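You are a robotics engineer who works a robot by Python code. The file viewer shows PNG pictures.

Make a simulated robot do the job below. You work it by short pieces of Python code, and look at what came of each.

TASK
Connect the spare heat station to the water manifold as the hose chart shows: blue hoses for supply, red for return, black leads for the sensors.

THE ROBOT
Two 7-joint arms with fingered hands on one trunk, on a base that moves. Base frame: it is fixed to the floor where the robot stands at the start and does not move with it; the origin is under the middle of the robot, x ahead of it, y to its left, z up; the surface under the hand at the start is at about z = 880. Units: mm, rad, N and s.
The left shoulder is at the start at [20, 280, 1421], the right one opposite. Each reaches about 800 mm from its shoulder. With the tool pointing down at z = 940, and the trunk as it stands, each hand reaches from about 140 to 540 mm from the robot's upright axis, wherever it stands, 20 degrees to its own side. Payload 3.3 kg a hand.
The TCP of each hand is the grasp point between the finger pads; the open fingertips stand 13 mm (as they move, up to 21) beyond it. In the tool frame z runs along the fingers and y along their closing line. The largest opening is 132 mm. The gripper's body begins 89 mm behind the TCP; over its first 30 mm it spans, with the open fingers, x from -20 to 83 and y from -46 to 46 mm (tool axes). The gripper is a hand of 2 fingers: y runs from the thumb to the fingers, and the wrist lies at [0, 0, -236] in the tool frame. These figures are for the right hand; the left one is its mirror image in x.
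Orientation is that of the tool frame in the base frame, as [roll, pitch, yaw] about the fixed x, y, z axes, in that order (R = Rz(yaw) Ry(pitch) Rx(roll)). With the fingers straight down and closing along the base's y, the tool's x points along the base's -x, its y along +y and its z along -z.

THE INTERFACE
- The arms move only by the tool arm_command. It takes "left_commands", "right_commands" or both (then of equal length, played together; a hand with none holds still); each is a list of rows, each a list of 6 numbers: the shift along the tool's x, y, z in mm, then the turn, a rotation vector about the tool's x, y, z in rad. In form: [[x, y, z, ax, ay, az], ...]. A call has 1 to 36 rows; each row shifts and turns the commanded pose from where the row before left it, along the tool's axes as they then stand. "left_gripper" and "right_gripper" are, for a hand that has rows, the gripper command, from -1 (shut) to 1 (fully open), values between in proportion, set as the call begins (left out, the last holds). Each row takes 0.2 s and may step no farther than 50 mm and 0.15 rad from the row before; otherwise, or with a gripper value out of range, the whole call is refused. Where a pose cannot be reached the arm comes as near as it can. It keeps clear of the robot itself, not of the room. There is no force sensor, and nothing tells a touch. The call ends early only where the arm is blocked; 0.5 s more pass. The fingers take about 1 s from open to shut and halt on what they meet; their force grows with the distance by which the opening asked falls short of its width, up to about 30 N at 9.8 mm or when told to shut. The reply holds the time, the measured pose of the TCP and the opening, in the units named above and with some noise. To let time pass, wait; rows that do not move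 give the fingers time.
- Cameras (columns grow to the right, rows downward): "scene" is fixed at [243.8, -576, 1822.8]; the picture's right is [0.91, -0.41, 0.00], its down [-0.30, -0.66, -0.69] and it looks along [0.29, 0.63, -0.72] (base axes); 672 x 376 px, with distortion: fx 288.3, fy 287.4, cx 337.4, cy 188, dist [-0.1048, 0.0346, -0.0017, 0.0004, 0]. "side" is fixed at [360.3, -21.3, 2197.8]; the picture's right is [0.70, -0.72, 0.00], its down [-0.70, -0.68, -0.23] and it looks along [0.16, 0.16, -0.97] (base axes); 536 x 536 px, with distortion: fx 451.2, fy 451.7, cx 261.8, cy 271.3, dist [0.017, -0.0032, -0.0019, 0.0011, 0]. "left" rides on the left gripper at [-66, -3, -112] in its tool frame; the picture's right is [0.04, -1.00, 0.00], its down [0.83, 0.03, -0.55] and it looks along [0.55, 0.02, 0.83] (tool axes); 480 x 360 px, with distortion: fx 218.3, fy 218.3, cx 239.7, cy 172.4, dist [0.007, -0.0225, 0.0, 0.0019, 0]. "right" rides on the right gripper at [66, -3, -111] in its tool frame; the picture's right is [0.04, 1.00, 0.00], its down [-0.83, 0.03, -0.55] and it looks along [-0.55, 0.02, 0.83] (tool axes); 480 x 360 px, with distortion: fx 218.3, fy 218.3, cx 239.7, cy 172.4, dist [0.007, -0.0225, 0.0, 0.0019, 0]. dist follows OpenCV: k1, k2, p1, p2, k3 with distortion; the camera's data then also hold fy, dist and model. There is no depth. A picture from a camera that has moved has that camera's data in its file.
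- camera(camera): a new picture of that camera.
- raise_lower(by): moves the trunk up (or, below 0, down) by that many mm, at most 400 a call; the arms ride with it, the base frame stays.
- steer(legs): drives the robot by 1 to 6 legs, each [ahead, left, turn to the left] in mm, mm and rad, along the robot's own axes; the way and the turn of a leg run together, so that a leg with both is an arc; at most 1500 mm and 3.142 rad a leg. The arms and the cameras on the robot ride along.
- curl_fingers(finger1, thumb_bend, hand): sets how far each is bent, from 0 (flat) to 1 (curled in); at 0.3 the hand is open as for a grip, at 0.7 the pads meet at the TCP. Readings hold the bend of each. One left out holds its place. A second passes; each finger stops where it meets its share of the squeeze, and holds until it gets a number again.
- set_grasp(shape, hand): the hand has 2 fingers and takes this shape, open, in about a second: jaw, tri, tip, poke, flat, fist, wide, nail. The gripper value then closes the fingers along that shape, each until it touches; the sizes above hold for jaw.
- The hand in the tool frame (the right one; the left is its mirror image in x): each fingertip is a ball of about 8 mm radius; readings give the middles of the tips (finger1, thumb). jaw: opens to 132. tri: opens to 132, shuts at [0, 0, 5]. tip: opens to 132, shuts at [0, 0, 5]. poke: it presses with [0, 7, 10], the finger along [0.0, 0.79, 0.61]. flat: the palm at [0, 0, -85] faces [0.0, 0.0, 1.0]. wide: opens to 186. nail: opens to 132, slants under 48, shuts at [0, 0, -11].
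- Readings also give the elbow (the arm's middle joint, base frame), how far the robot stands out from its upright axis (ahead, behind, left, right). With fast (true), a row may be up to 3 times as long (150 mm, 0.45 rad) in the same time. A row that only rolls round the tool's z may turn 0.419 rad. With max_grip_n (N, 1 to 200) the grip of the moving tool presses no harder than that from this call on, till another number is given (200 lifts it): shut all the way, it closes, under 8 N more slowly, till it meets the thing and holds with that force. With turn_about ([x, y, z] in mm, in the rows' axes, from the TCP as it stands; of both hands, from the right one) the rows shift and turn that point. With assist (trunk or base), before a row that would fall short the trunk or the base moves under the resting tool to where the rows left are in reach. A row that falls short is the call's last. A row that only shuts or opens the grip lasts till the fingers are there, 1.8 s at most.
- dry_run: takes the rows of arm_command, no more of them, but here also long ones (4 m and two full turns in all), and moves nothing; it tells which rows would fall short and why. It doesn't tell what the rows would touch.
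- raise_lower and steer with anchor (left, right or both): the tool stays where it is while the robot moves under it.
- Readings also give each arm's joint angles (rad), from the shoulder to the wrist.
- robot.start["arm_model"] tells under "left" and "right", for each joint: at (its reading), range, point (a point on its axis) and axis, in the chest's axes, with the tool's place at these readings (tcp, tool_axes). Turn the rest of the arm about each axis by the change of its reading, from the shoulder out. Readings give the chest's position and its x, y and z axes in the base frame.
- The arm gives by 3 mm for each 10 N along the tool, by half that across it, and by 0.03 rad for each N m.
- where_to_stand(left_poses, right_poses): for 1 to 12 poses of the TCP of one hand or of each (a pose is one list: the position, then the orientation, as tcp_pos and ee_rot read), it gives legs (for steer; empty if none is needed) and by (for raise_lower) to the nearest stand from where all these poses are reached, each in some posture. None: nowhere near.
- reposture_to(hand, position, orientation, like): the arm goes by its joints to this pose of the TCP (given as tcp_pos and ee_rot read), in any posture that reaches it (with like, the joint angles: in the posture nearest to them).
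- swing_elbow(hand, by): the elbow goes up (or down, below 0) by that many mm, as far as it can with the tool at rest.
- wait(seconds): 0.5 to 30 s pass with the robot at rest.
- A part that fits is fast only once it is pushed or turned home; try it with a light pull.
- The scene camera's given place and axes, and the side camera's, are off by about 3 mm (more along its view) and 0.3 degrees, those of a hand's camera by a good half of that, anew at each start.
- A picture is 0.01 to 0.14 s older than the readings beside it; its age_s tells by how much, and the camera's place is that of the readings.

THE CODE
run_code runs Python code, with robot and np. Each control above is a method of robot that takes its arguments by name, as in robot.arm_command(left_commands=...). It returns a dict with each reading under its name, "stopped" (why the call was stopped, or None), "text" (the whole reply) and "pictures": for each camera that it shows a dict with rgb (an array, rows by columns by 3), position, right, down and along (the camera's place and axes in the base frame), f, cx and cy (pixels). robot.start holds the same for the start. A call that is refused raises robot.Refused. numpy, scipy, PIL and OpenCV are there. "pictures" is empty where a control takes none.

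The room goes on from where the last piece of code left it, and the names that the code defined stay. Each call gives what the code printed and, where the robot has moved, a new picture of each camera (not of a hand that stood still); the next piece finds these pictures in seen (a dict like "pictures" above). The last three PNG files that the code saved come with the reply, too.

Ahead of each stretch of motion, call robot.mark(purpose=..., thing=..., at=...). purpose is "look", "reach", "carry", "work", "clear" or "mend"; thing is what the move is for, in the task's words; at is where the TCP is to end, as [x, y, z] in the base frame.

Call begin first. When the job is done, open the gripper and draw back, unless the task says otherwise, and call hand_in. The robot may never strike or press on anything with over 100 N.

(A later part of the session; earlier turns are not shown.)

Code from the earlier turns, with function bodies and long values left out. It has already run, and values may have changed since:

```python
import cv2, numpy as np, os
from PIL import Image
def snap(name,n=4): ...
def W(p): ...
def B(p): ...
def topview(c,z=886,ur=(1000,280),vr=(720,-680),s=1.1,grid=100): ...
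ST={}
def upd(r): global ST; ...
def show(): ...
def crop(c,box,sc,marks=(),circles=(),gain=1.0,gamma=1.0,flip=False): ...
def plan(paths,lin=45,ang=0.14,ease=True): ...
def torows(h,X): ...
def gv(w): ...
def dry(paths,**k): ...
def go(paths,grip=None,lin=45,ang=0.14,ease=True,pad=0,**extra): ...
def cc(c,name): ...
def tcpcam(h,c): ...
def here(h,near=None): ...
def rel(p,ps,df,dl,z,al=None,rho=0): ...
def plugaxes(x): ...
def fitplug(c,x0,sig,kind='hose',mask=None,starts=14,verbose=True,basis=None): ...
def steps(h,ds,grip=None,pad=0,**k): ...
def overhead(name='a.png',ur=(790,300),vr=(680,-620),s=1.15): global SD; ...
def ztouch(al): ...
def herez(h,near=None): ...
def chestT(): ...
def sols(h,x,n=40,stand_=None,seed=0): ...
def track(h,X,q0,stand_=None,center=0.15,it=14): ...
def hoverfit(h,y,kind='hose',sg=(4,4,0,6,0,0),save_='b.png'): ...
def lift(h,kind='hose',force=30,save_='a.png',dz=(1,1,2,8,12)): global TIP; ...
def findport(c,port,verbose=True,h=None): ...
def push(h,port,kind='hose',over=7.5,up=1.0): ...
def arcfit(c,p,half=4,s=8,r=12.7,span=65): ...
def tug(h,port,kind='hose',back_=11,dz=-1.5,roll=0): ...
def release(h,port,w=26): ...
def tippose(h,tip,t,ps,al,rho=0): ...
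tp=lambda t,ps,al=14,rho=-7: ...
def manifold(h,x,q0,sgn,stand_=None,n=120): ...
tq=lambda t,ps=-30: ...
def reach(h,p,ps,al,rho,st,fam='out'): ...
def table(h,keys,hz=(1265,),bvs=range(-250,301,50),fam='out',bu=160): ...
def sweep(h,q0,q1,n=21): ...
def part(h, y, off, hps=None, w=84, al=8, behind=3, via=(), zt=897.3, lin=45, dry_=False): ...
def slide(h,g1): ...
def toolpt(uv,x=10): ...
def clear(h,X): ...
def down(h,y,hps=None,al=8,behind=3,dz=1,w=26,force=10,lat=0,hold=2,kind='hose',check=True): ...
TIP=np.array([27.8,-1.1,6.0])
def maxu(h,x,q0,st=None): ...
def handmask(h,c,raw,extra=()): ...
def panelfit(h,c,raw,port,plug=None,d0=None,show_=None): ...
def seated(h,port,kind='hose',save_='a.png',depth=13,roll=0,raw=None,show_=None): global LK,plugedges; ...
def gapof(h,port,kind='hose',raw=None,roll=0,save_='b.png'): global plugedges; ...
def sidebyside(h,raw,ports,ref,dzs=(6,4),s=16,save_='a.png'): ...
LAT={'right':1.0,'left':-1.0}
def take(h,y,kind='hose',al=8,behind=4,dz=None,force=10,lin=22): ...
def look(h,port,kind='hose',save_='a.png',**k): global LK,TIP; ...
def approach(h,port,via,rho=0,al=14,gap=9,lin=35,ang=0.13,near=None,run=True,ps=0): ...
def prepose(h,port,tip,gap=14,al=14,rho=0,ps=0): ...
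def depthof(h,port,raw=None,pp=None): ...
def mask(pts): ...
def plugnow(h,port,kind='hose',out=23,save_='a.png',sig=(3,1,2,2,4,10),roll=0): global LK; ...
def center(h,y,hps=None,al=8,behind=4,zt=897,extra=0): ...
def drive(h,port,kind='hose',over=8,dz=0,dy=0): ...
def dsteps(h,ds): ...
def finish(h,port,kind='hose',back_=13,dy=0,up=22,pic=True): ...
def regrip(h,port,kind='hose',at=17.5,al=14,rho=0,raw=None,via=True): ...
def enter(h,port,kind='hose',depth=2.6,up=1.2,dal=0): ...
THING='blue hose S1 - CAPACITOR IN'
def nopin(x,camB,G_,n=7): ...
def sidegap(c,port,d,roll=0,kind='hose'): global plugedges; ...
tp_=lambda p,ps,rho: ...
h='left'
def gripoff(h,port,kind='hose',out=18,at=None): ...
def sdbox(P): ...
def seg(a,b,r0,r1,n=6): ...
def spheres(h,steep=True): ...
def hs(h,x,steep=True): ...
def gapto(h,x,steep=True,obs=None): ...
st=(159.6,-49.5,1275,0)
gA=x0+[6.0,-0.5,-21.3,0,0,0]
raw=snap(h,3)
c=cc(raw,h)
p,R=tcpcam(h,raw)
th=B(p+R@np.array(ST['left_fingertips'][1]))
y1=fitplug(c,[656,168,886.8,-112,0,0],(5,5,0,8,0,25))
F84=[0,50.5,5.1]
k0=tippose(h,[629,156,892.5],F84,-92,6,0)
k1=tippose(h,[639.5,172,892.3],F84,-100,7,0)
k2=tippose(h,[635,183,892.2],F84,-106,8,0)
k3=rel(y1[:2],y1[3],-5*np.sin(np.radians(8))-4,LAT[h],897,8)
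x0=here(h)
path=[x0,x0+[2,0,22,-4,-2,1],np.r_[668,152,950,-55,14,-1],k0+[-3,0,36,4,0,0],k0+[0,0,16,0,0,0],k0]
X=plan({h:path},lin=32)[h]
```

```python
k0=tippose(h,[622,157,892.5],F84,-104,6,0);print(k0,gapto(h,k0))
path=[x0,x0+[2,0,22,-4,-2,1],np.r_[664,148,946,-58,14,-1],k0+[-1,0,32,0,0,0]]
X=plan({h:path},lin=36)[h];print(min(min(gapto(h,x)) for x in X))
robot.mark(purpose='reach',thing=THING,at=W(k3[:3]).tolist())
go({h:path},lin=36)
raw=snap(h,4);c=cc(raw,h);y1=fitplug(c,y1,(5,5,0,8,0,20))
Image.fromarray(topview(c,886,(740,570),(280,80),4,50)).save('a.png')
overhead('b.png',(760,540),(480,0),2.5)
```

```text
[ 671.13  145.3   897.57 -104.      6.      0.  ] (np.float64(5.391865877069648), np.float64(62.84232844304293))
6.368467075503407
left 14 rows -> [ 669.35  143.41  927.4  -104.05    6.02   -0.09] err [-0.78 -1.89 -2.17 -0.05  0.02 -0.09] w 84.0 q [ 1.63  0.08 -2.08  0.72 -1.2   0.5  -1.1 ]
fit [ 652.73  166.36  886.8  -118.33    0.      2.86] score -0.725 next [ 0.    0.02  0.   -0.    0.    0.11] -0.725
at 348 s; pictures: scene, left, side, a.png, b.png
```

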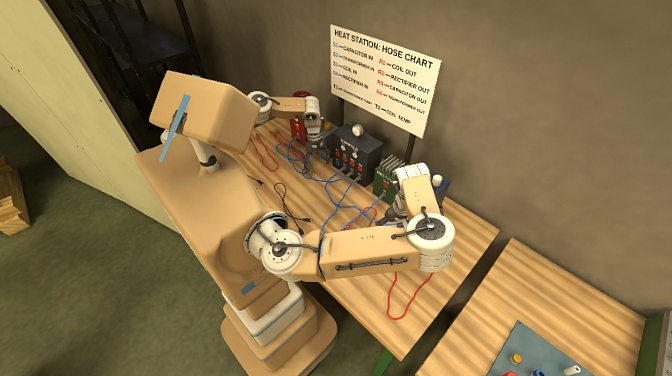

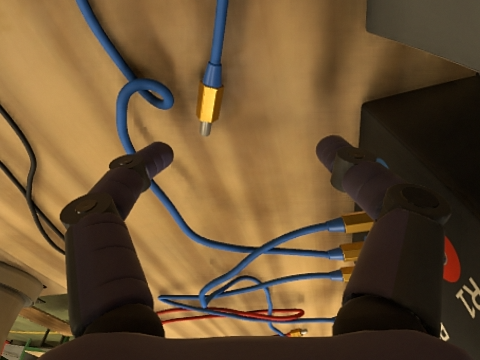

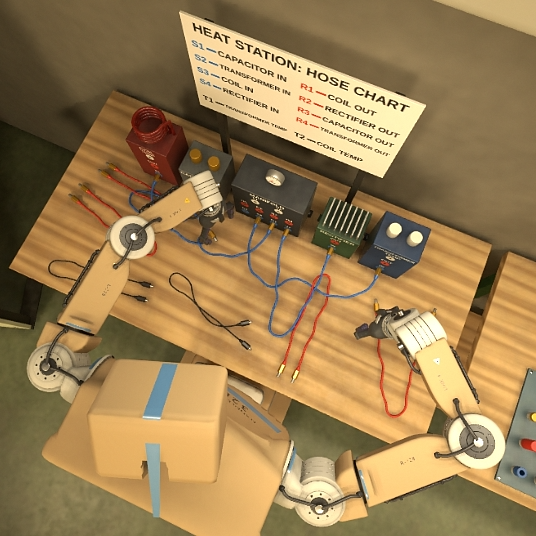

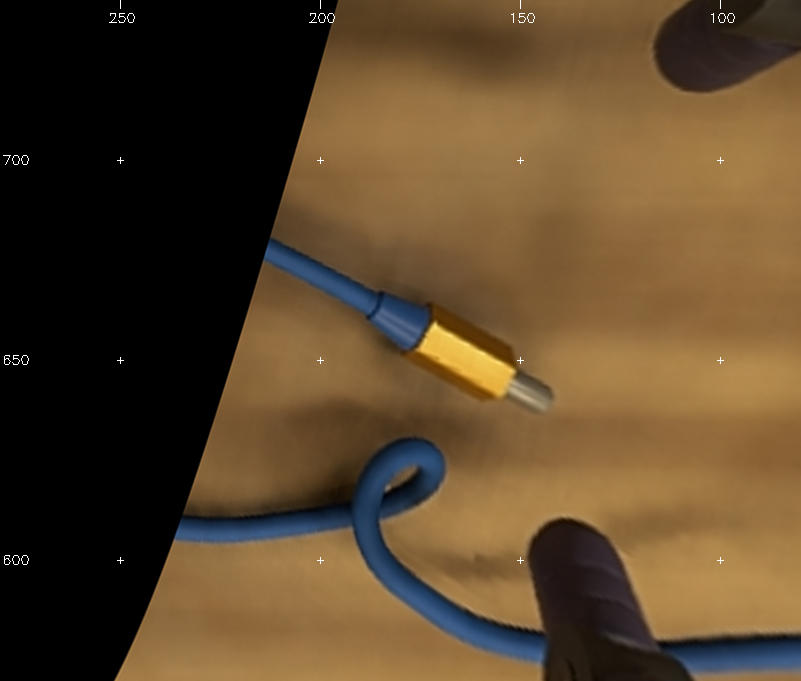

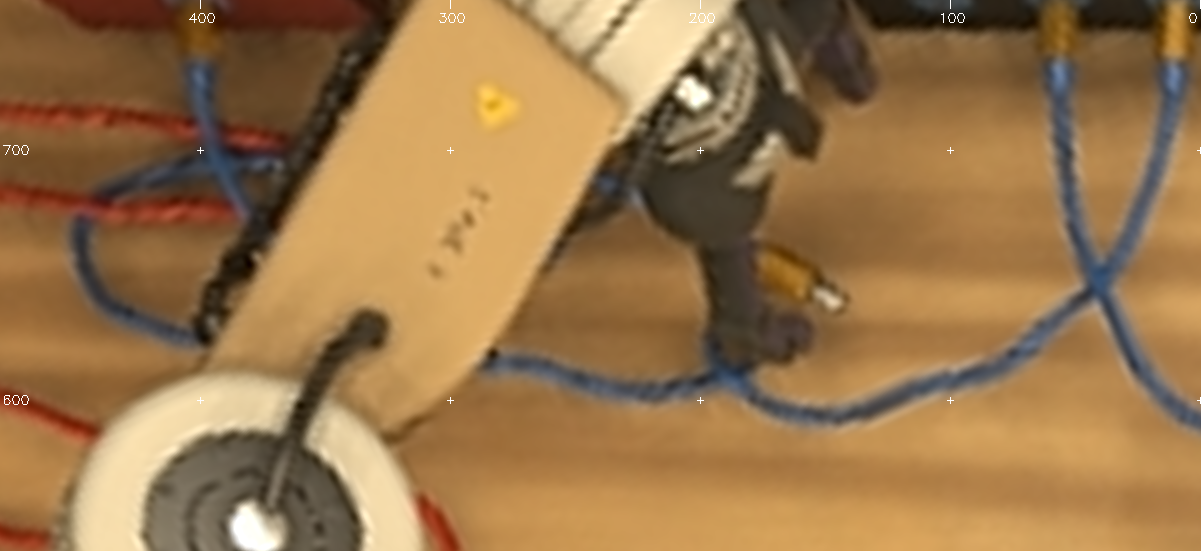

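```python
k0=tippose(h,[624,158,894],F84,-108,6.5,0);k1=tippose(h,[634.5,170.5,892.5],F84,-114,7.5,0)
k3=rel(y1[:2],y1[3],-5*np.sin(np.radians(8))-4,LAT[h],897,8);k2=0.5*(k1+k3)+[0,2,0,0,0,0]
x0=herez(h,-104);path=[x0,k0+[0,0,9,0,0,0],k0*.75+k1*.25,k1,k2,k3]
X=plan({h:path},lin=15)[h];print(min(min(gapto(h,x)) for x in X));dry({h:path},lin=15)
go({h:path},lin=15)
raw=snap(h,4);c=cc(raw,h);y1=fitplug(c,y1,(5,5,0,8,0,20))
Image.fromarray(topview(c,886,(740,570),(280,80),4,50)).save('a.png')
```

```text
-0.47798991647739975
6 rows: every row is in reach
left fingertips at the last pose, as now bent (base frame): [[506.0, 392.0, 893.0], [606.0, 378.0, 893.0]]
left 6 rows -> [ 655.28  171.02  896.2  -118.15    7.96   -0.15] err [ 1.21  0.05 -0.8   0.18 -0.04 -0.15] w 84.4 q [ 1.59  0.16 -2.14  0.78 -1.11  0.53 -1.34]
fit [ 651.51  166.37  886.8  -119.5     0.      3.18] score -0.718 next [ 0.01 -0.01  0.   -0.02  0.    0.09] -0.718
at 350 s; pictures: scene, left, side, a.png
```

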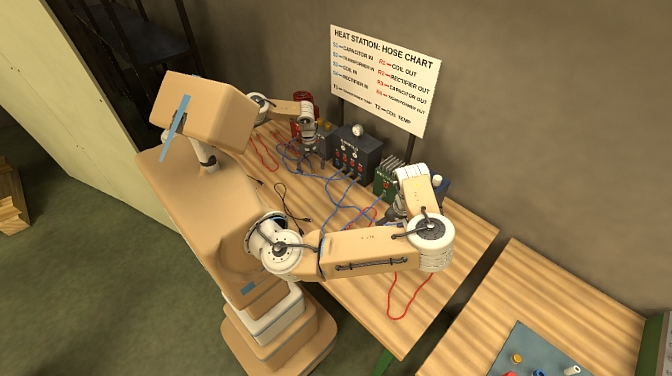

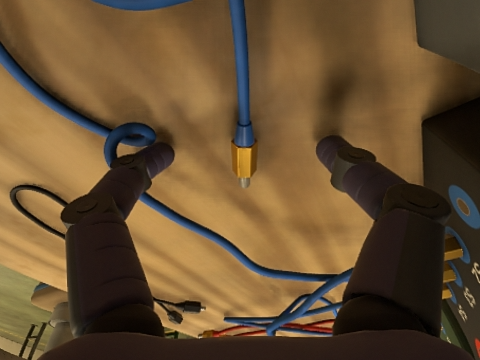

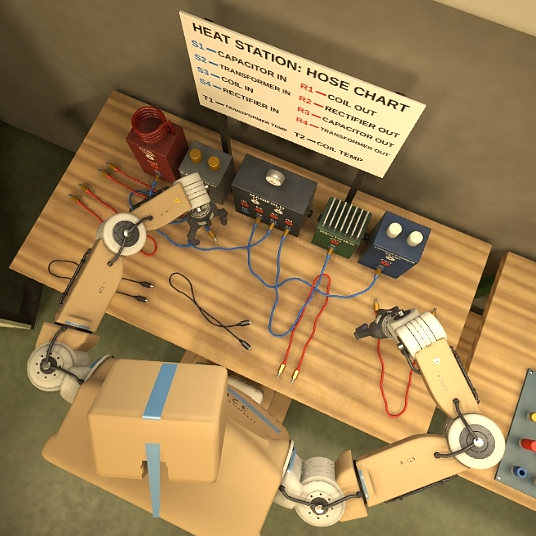

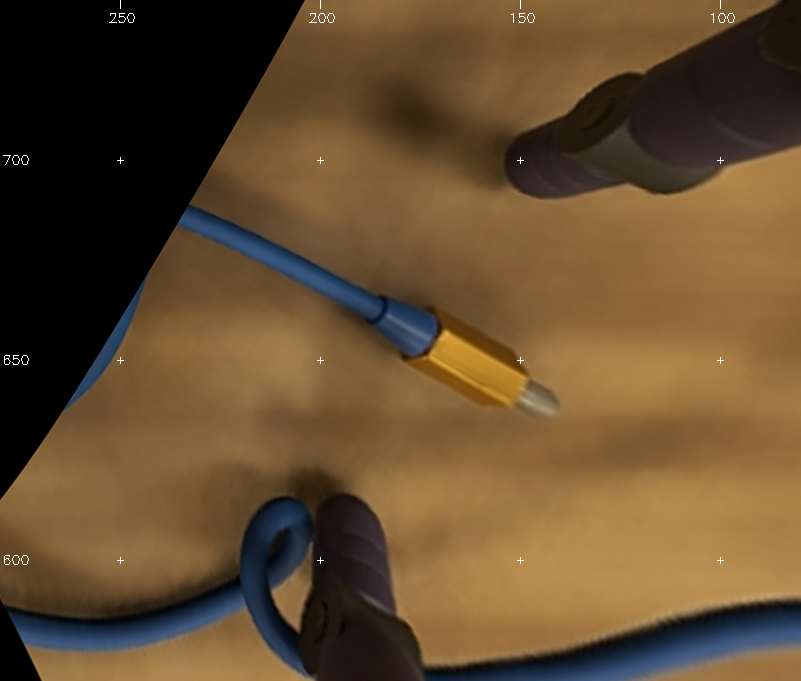

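```python
down(h,y1,behind=4.5,dz=0.7,lat=LAT[h],check=False)
robot.mark(purpose='carry',thing=THING,at=W([715,97,910]).tolist())
lift(h,'hose');print(TIP)
```

```text
down [ 653.97  167.87  878.88 -119.62    8.21    0.15] err [ 1.94 -1.45  1.17 -0.12  0.21  0.15] [[-0.9, 21.4, -11.1], [0.2, -22.0, -12.1]]
shut w 10.7 [[0.3, 13.1, -10.8], [0.3, -13.2, -12.4]] t 353.8
steps [ 651.85  168.46  905.09 -119.47    8.16    0.25] moved [-2.05  0.23 25.91  0.16  0.01  0.09] asked [ 0.  0. 24.  0.  0.  0.] w 9.3 t 355.3
fit [ 652.09  166.97  911.88 -118.91    2.52    0.85] score -0.749 next [-0.36 -0.88 -1.01  0.11  1.61  0.96] -0.748
 in hand (fwd,left,up) [2.12 0.97 6.56] yaw/pitch/roll [ 0.58 -5.64  0.68] tip [27.99  1.24  4.  ]
[[0.3, 11.3, -11.1], [0.0, -13.1, -11.9]]
[27.99  1.24  4.  ]
at 355 s; pictures: scene, left, side, a.png
```

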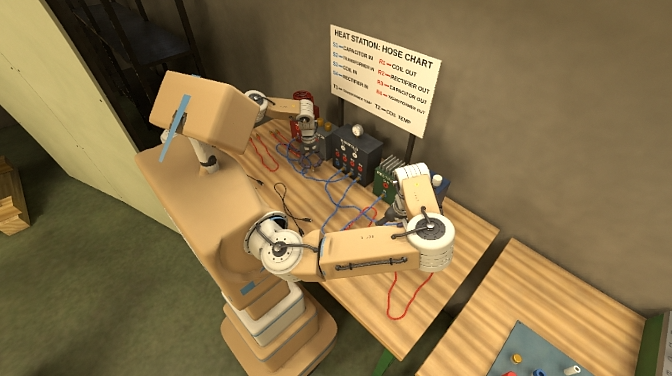

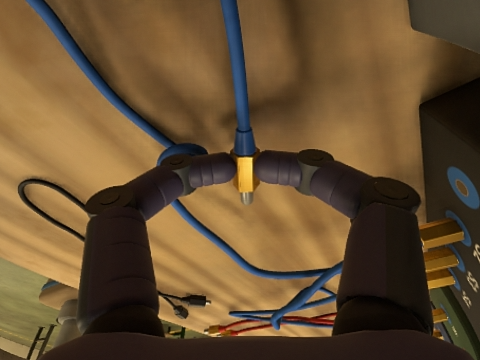

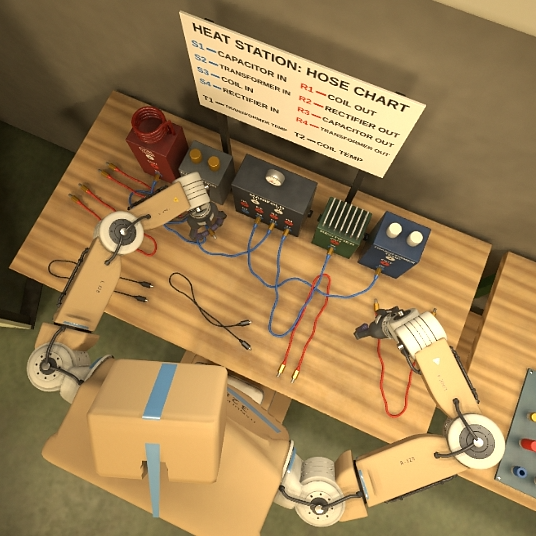

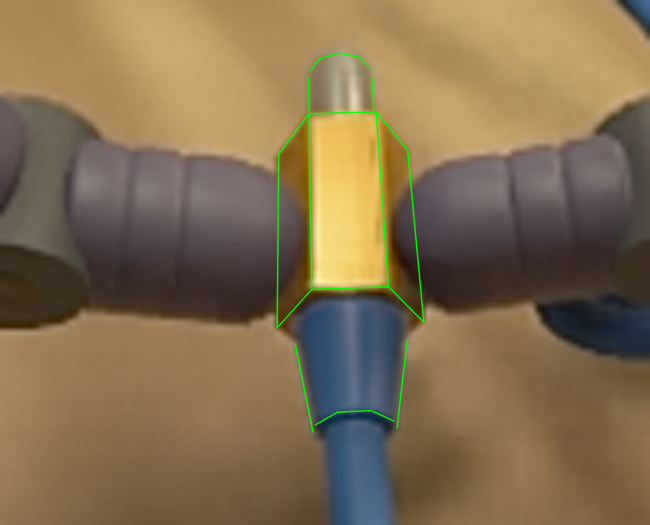

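```python
for al in(14,17,20):
    pp=prepose(h,'S1',TIP,gap=6,al=al,rho=-16);e_=pp+[6+14+8,0,4,0,0,0];s=''
    for bv in(-160,-120,-80,-50):
        q,e,mg=reach(h,e_[:3],0,al,-16,(160,bv,1272,0));s+='  bv%d: e%.1f mg%.2f q4 %.2f'%(bv,e,mg,q[3])
    print(al,'clear %.0f'%clear(h,[e_-[8,0,0,0,0,0]]),s)
```

```text
14 clear 2   bv-160: e0.0 mg0.43 q4 0.58  bv-120: e0.0 mg0.43 q4 0.60  bv-80: e0.0 mg0.43 q4 0.58  bv-50: e0.0 mg0.46 q4 0.53
17 clear 6   bv-160: e0.0 mg0.45 q4 0.76  bv-120: e0.0 mg0.45 q4 0.78  bv-80: e0.0 mg0.45 q4 0.75  bv-50: e0.0 mg0.45 q4 0.70
20 clear 6   bv-160: e0.0 mg0.49 q4 0.90  bv-120: e0.0 mg0.49 q4 0.91  bv-80: e0.0 mg0.49 q4 0.89  bv-50: e0.0 mg0.48 q4 0.85
at 355 s; pictures: none, as the robot has not moved
```

```python
via=[np.r_[648,135,922,-85,10,-4],np.r_[655,105,926,-35,13,-11]]
pp=prepose(h,'S1',TIP,gap=6,al=15,rho=-16);X=plan({h:[herez(h,-119)]+via+[pp+[-24,0,6,0,0,0],pp]},lin=35,ang=.13)[h]
print([np.round(gapto(h,x,False),0).tolist() for x in X], gapto(h,pp+[20,0,3,0,0,0],False))
if approach(h,'S1',via,near=-119,al=15,rho=-16,gap=6): look(h,'S1')
```

```text
[[32.0, 65.0], [31.0, 68.0], [29.0, 73.0], [28.0, 77.0], [28.0, 77.0], [30.0, 76.0], [32.0, 75.0], [35.0, 73.0], [36.0, 71.0], [38.0, 69.0], [41.0, 64.0], [44.0, 58.0], [47.0, 52.0], [50.0, 46.0], [53.0, 39.0], [54.0, 31.0], [50.0, 22.0], [39.0, 10.0], [26.0, 0.0]] (np.float64(5.704574934013067), np.float64(1.6344759923346235))
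18 rows; clearance 25; every row is in reach
left 18 rows -> [714.66  93.5  905.5   -0.03  15.08 -15.88] err [-1.38  1.   -1.68 -0.03  0.08  0.12] w 6.4 q [ 1.36  0.26 -1.45  0.92 -1.11 -0.14  0.61]
fit [716.09  96.72 912.41   3.21  13.59 -12.61] score -0.679 next [-0.12  0.03  0.1  -0.02 -0.15  0.06] -0.679
 in hand (fwd,left,up) [1.85 0.74 6.65] yaw/pitch/roll [-0.62 -1.15  3.42] tip [27.84  0.46  6.12]
panel shift [ 2.86  1.59 -1.42] pts 90 rings 4
tip->port [10.14  0.05  0.36] plug yaw/pitch [ 3.21 13.59]
at 360 s; pictures: scene, left, side, a.png
```

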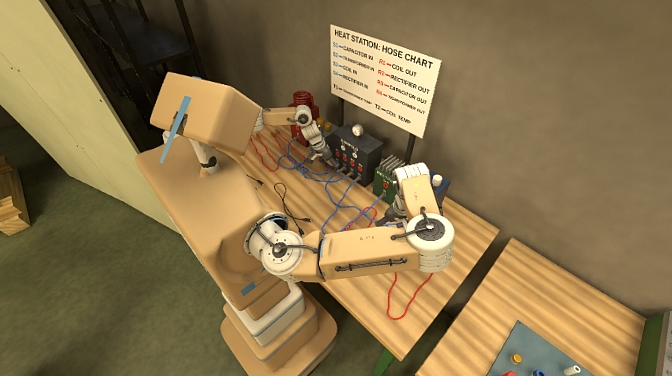

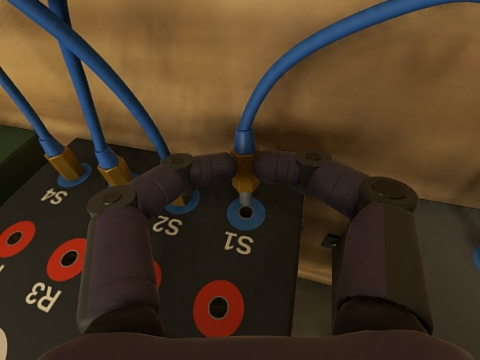

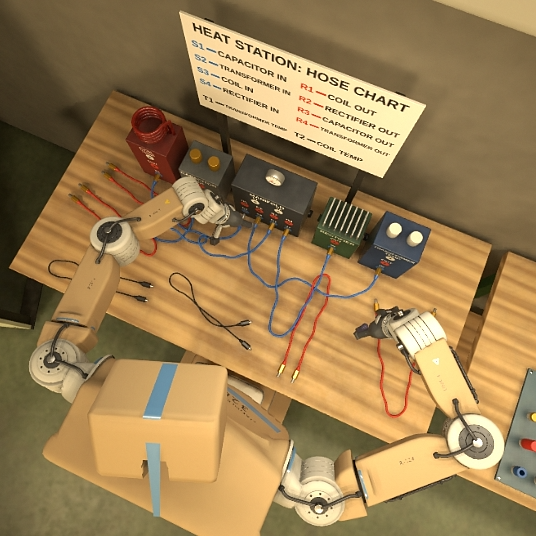

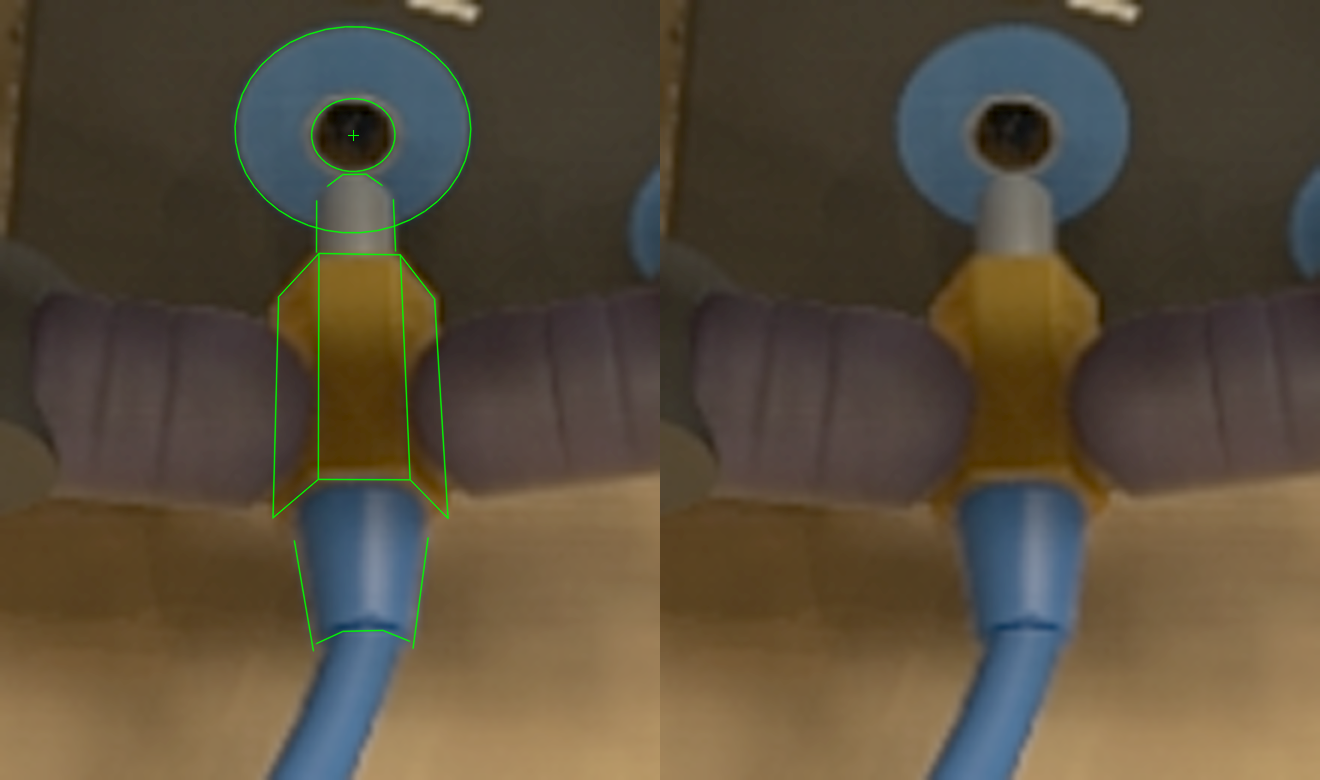

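```python
if dsteps(h,[(10,0,0),(2.6,0,0),(0,0,8,0,-1.5,0),(8,0,0),(10,0,0)]): y=enter(h,'S1',up=1.0,dal=-1.0)
```

```text
every row is in reach
steps [727.92  94.25 910.    -0.06  13.47 -15.79] moved [11.88  0.12  4.03 -0.03 -1.63 -0.07] asked [12.62  1.74  7.43  0.   -1.    0.  ] w 6.3 t 361.1
panel shift [ 2.19  0.81 -1.86] pts 111 rings 4
fit [725.86  97.42 917.32   1.46   5.38 -14.9 ] score -0.705 next [-0.31 -0.22 -0.09 -1.1  -1.41 -0.61] -0.701
tip-port [0.95 0.67 1.31] TCP-port [-22.87  -3.15  -8.44] w 6.3
at 361 s; pictures: scene, left, side, a.png
```

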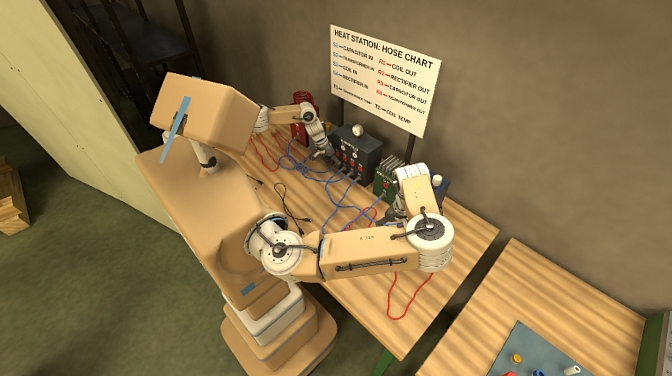

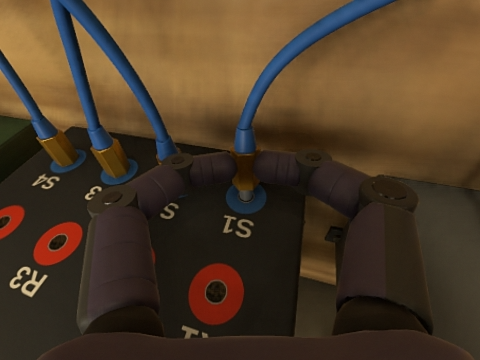

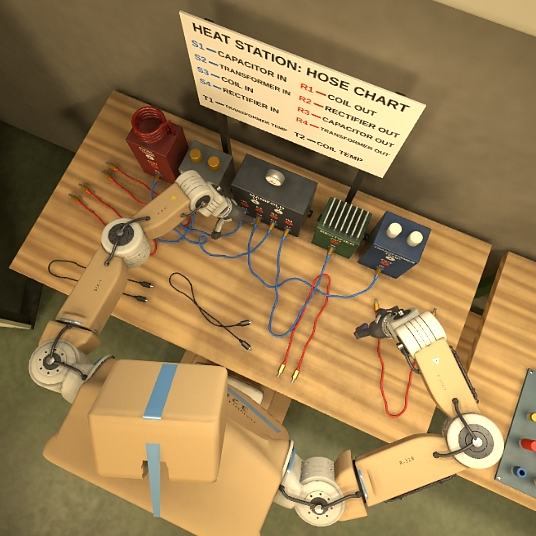

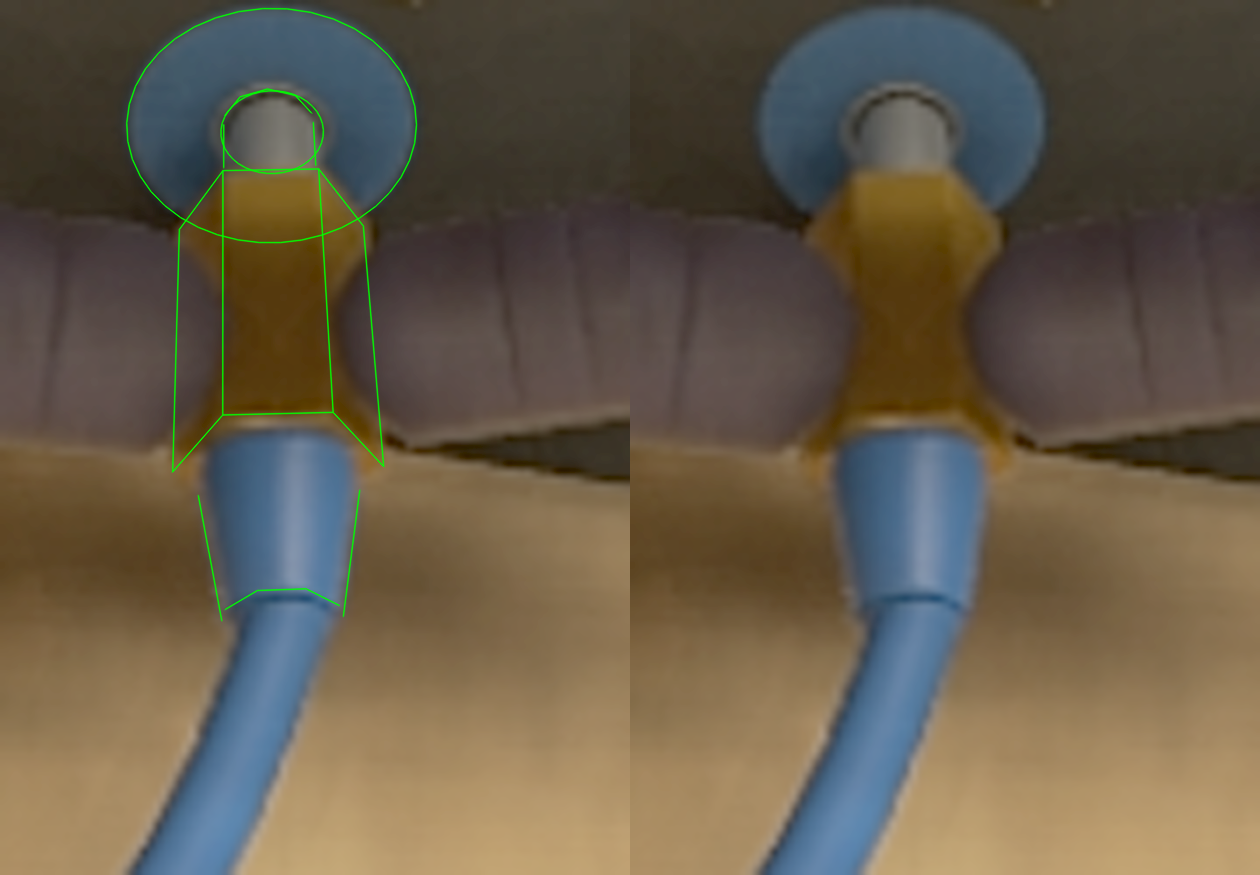

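```python
steps(h,[(1.2,0.3,1.3),(2.3,0,0)],max_grip_n=30);y=plugnow(h,'S1',out=21.5,roll=-15,sig=(2,1,1,2,2.5,6))
```

```text
steps [729.66  96.71 912.77  -0.19  13.41 -15.74] moved [ 1.74  2.46  2.77 -0.13 -0.07  0.06] asked [3.5 0.3 1.3 0.  0.  0. ] w 5.5 t 362.0
panel shift [ 0.94  2.86 -0.92] pts 123 rings 4
fit [727.88  99.69 918.9    0.31   1.26 -12.15] score -0.686 next [-0.29  0.09  0.28 -0.02 -0.16  0.64] -0.685
tip-port [4.33 0.37 0.1 ] TCP-port [-19.88  -2.75  -6.6 ] w 5.5
at 362 s; pictures: scene, side, a.png
```

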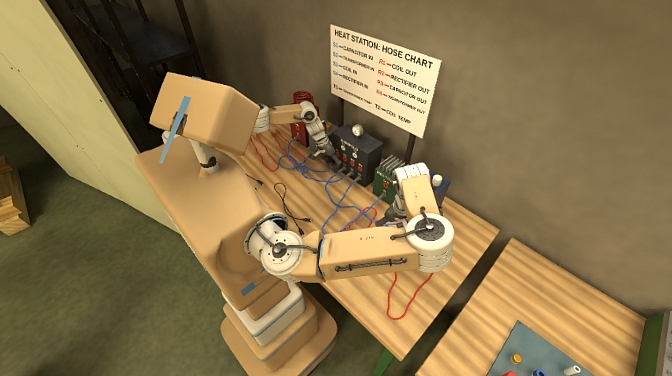

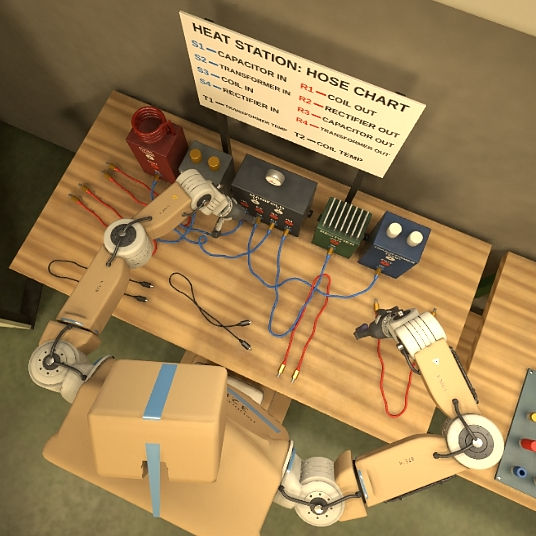

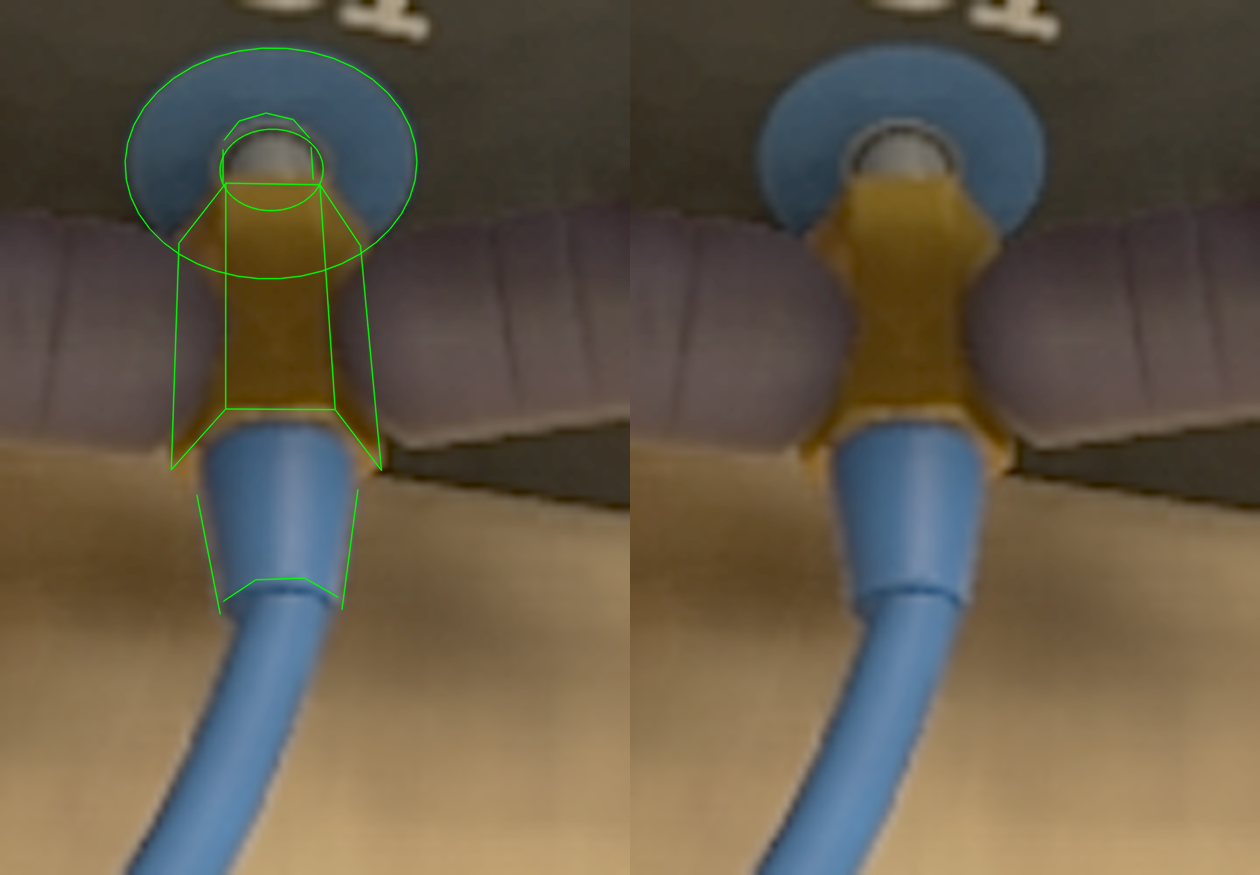

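```python
ds=[(3.3,-0.3,-1.1,0,0.4,0),(3.3,0,-0.2,0,0.4,0),(3.3,0,0,0,0.4,0),(3,0,0,0,0.3,0),(2.3,0,0)]
if dsteps(h,ds):
    steps(h,ds,max_grip_n=30);y=plugnow(h,'S1',out=13.5,roll=-14,sig=(2.5,.6,.6,1.5,1.5,10));depthof(h,'S1',pp=LK['pp']);show()
```

```text
every row is in reach
steps [741.36  95.49 912.58  -0.17  14.57 -15.58] moved [11.7  -1.22 -0.2   0.02  1.16  0.16] asked [15.2 -0.3 -1.3  0.   1.5  0. ] w 7.2 t 363.3
panel shift [ 2.12  1.44 -1.32] pts 134 rings 5
fit [730.03  98.08 917.9    0.47   0.68 -13.22] score -0.637 next [ 0.16 -0.03 -0.14 -0.03  0.07  0.1 ] -0.637
tip-port [ 5.3   0.25 -0.77] TCP-port [-9.36 -2.55 -6.41] w 7.2
S1 cone starts 22.5 mm from the panel [22.7 22.2 22.7]
t 363.3 stand [159.53 -49.43   0.13] chest [164.8, 9.6, 1272.2]
left [740.33  94.96 913.2   -0.16  14.64 -15.58] w 7.2 q [ 1.43  0.04 -1.57  0.43 -1.09  0.1   0.42] tips [[-0.3, 11.6, -10.5], [0.4, -13.0, -12.1]]
right [ 572.47 -345.69 1017.4    55.29   12.2     0.31] w 26.2 q [ 1.92  0.85 -1.9   1.81 -1.23  0.21  0.01] tips [[-0.6, 21.2, -9.9], [0.5, -21.3, -11.7]]
at 363 s; pictures: scene, left, side, a.png
```

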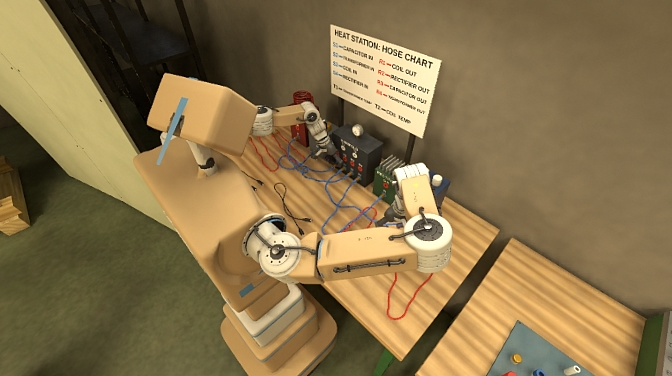

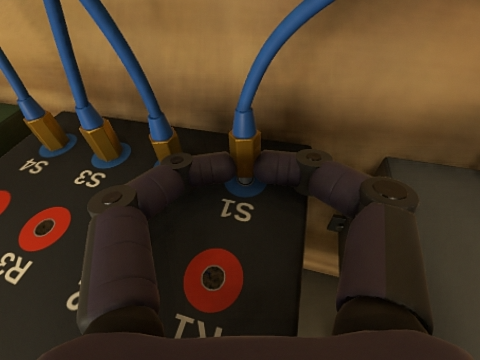

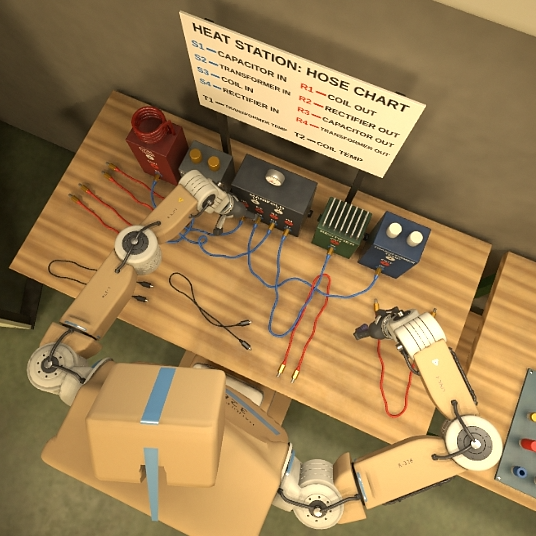

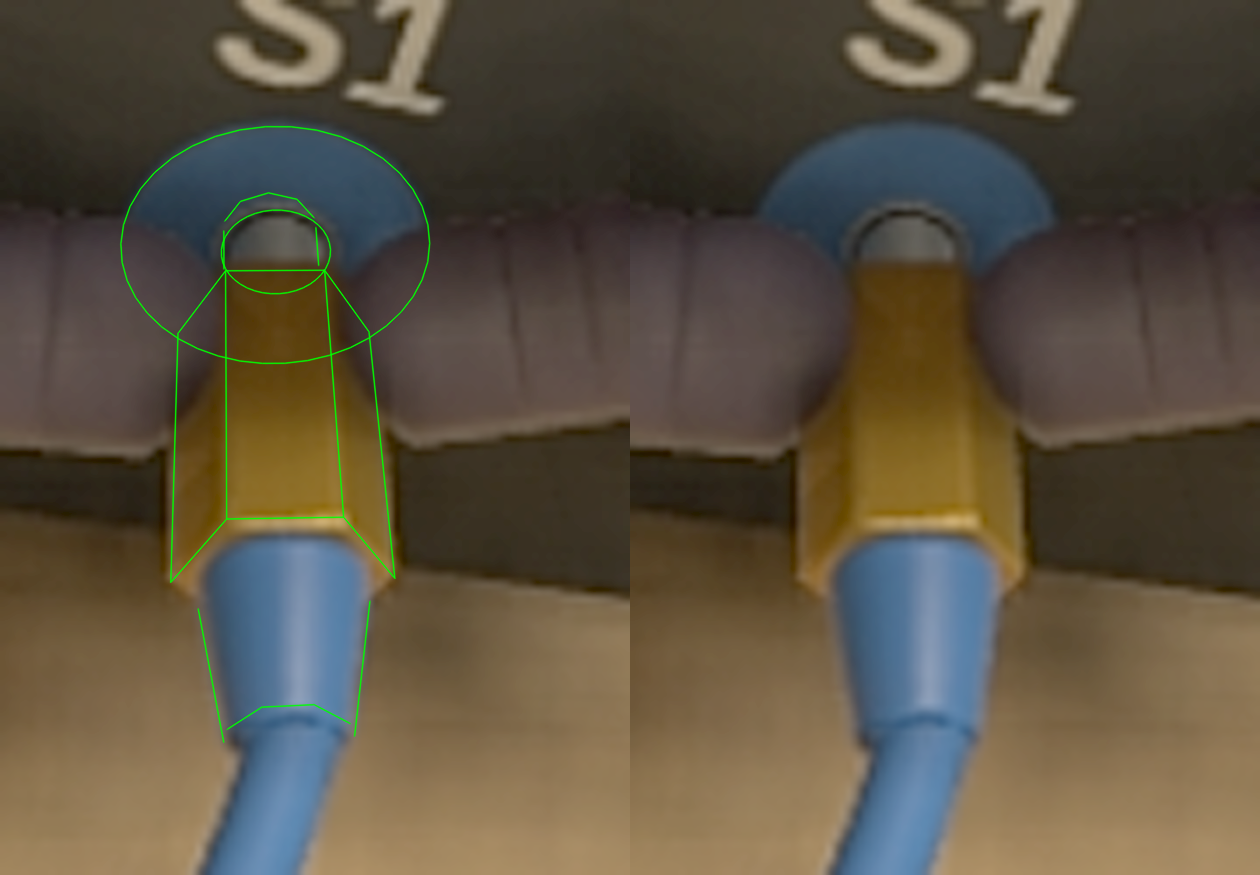

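```python
robot.mark(purpose='mend',thing='free the stuck plug in S1 and press it home',at=W([738,95,910]).tolist())
steps(h,[(0,-0.3,-1.0),(0,-0.3,-1.0)],max_grip_n=30);y=plugnow(h,'S1',out=19,roll=-14,sig=(2.5,.6,.6,1.5,1.5,10));print(ST['chest position'])
```

```text
steps [741.11  94.94 911.97  -0.2   14.86 -15.67] moved [-0.26 -0.54 -0.61 -0.03  0.29 -0.09] asked [ 0.  -0.6 -2.   0.   0.   0. ] w 8.3 t 363.9
panel shift [ 1.36  0.98 -1.51] pts 132 rings 4
fit [729.    97.65 917.73   0.39   0.81 -12.71] score -0.668 next [ 0.26 -0.03  0.17 -0.18 -0.03 -0.71] -0.667
tip-port [ 5.04  0.25 -0.69] TCP-port [-8.85 -2.63 -6.82] w 8.3
[164.2, 9.6, 1271.6]
at 364 s; pictures: scene, side, a.png
```

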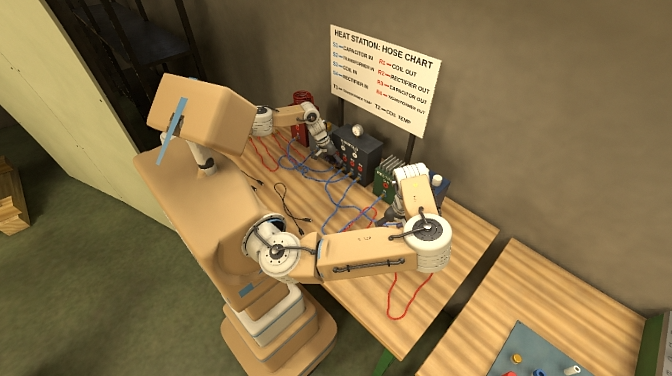

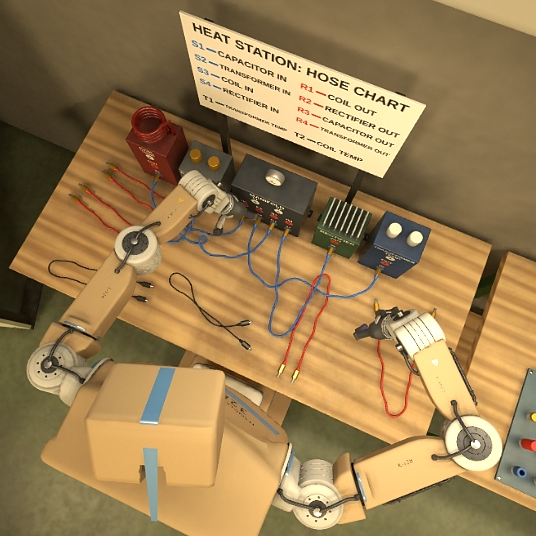

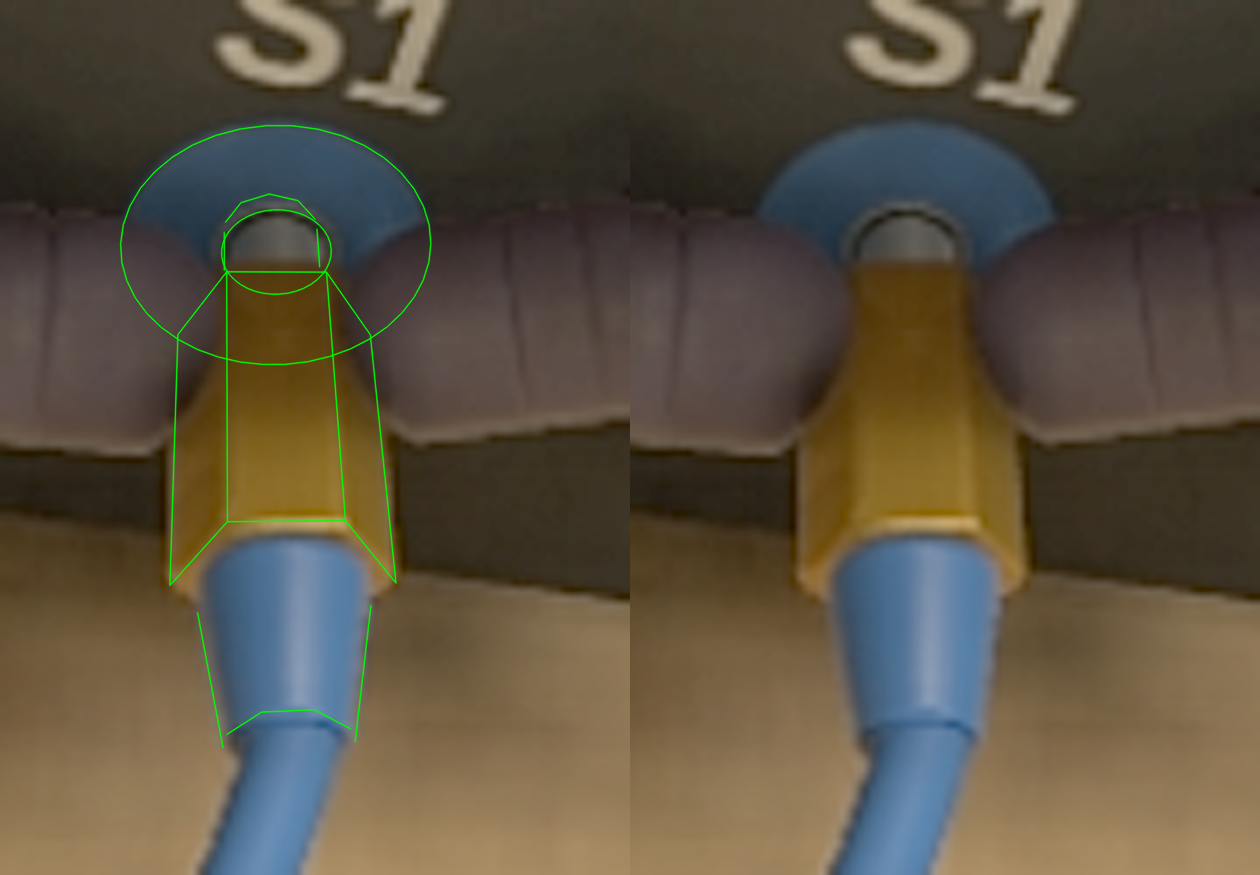

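```python
steps(h,[(-3.5,0,0.3),(-3.0,0,0.3)],max_grip_n=5)
x0=here(h);pp=LK['pp'];g=tippose(h,pp+[-27,0.3,-1.3],[0,-1.8,-8.3],0,18,-19);print(g,gapto(h,g,False))
X=np.array([x0,x0,x0+(g-x0)*.25,x0+(g-x0)*.7,g]);upd(robot.arm_command(left_commands=torows(h,X),left_gripper=gv(22)))
def gripoff(h,port,kind='hose',out=18,roll=0,sig=(2.5,.8,1.2,2,3,14)):
    y=plugnow(h,port,kind,out=out,sig=sig,roll=roll);p,R=tcpcam(h,LK['raw']);f=B(R[:,0])*(1 if h=='left' else -1);z=B(R[:,2]);M=np.array([f,np.cross(-z,f),-z]).T
    ax=plugaxes(y)[:,0];d=y[:3]-B(p);s=-(d@M[:,0])/(ax@M[:,0]);o=M.T@(d+s*ax);print('axis passes the hand at (fwd,left,up)',o,'%.1f from the body centre'%s);LK['o']=o;LK['s']=s;LK['M']=M;return y
y=gripoff(h,'S1',out=21,roll=-13)
```

```text
steps [741.97  95.47 912.49  -0.18  15.31 -15.71] moved [ 0.86  0.53  0.52  0.02  0.45 -0.04] asked [-6.5  0.   0.6  0.   0.   0. ] w 8.9 t 364.7
[725.52  93.6  910.62   0.    18.   -19.  ] (np.float64(17.022118126963733), np.float64(4.798290959231291))
panel shift [2.06 1.33 0.03] pts 113 rings 5
fit [729.32  99.6  919.72  -3.09   1.94 -13.4 ] score -0.631 next [ 0.01  0.   -0.01 -0.06  0.02 -0.01] -0.631
tip-port [4.61 0.27 0.28] TCP-port [-24.08  -5.08  -9.01] w 22.6
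axis passes the hand at (fwd,left,up) [ 0.    4.04 10.58] -6.1 from the body centre
at 367 s; pictures: scene, left, side, a.png
```

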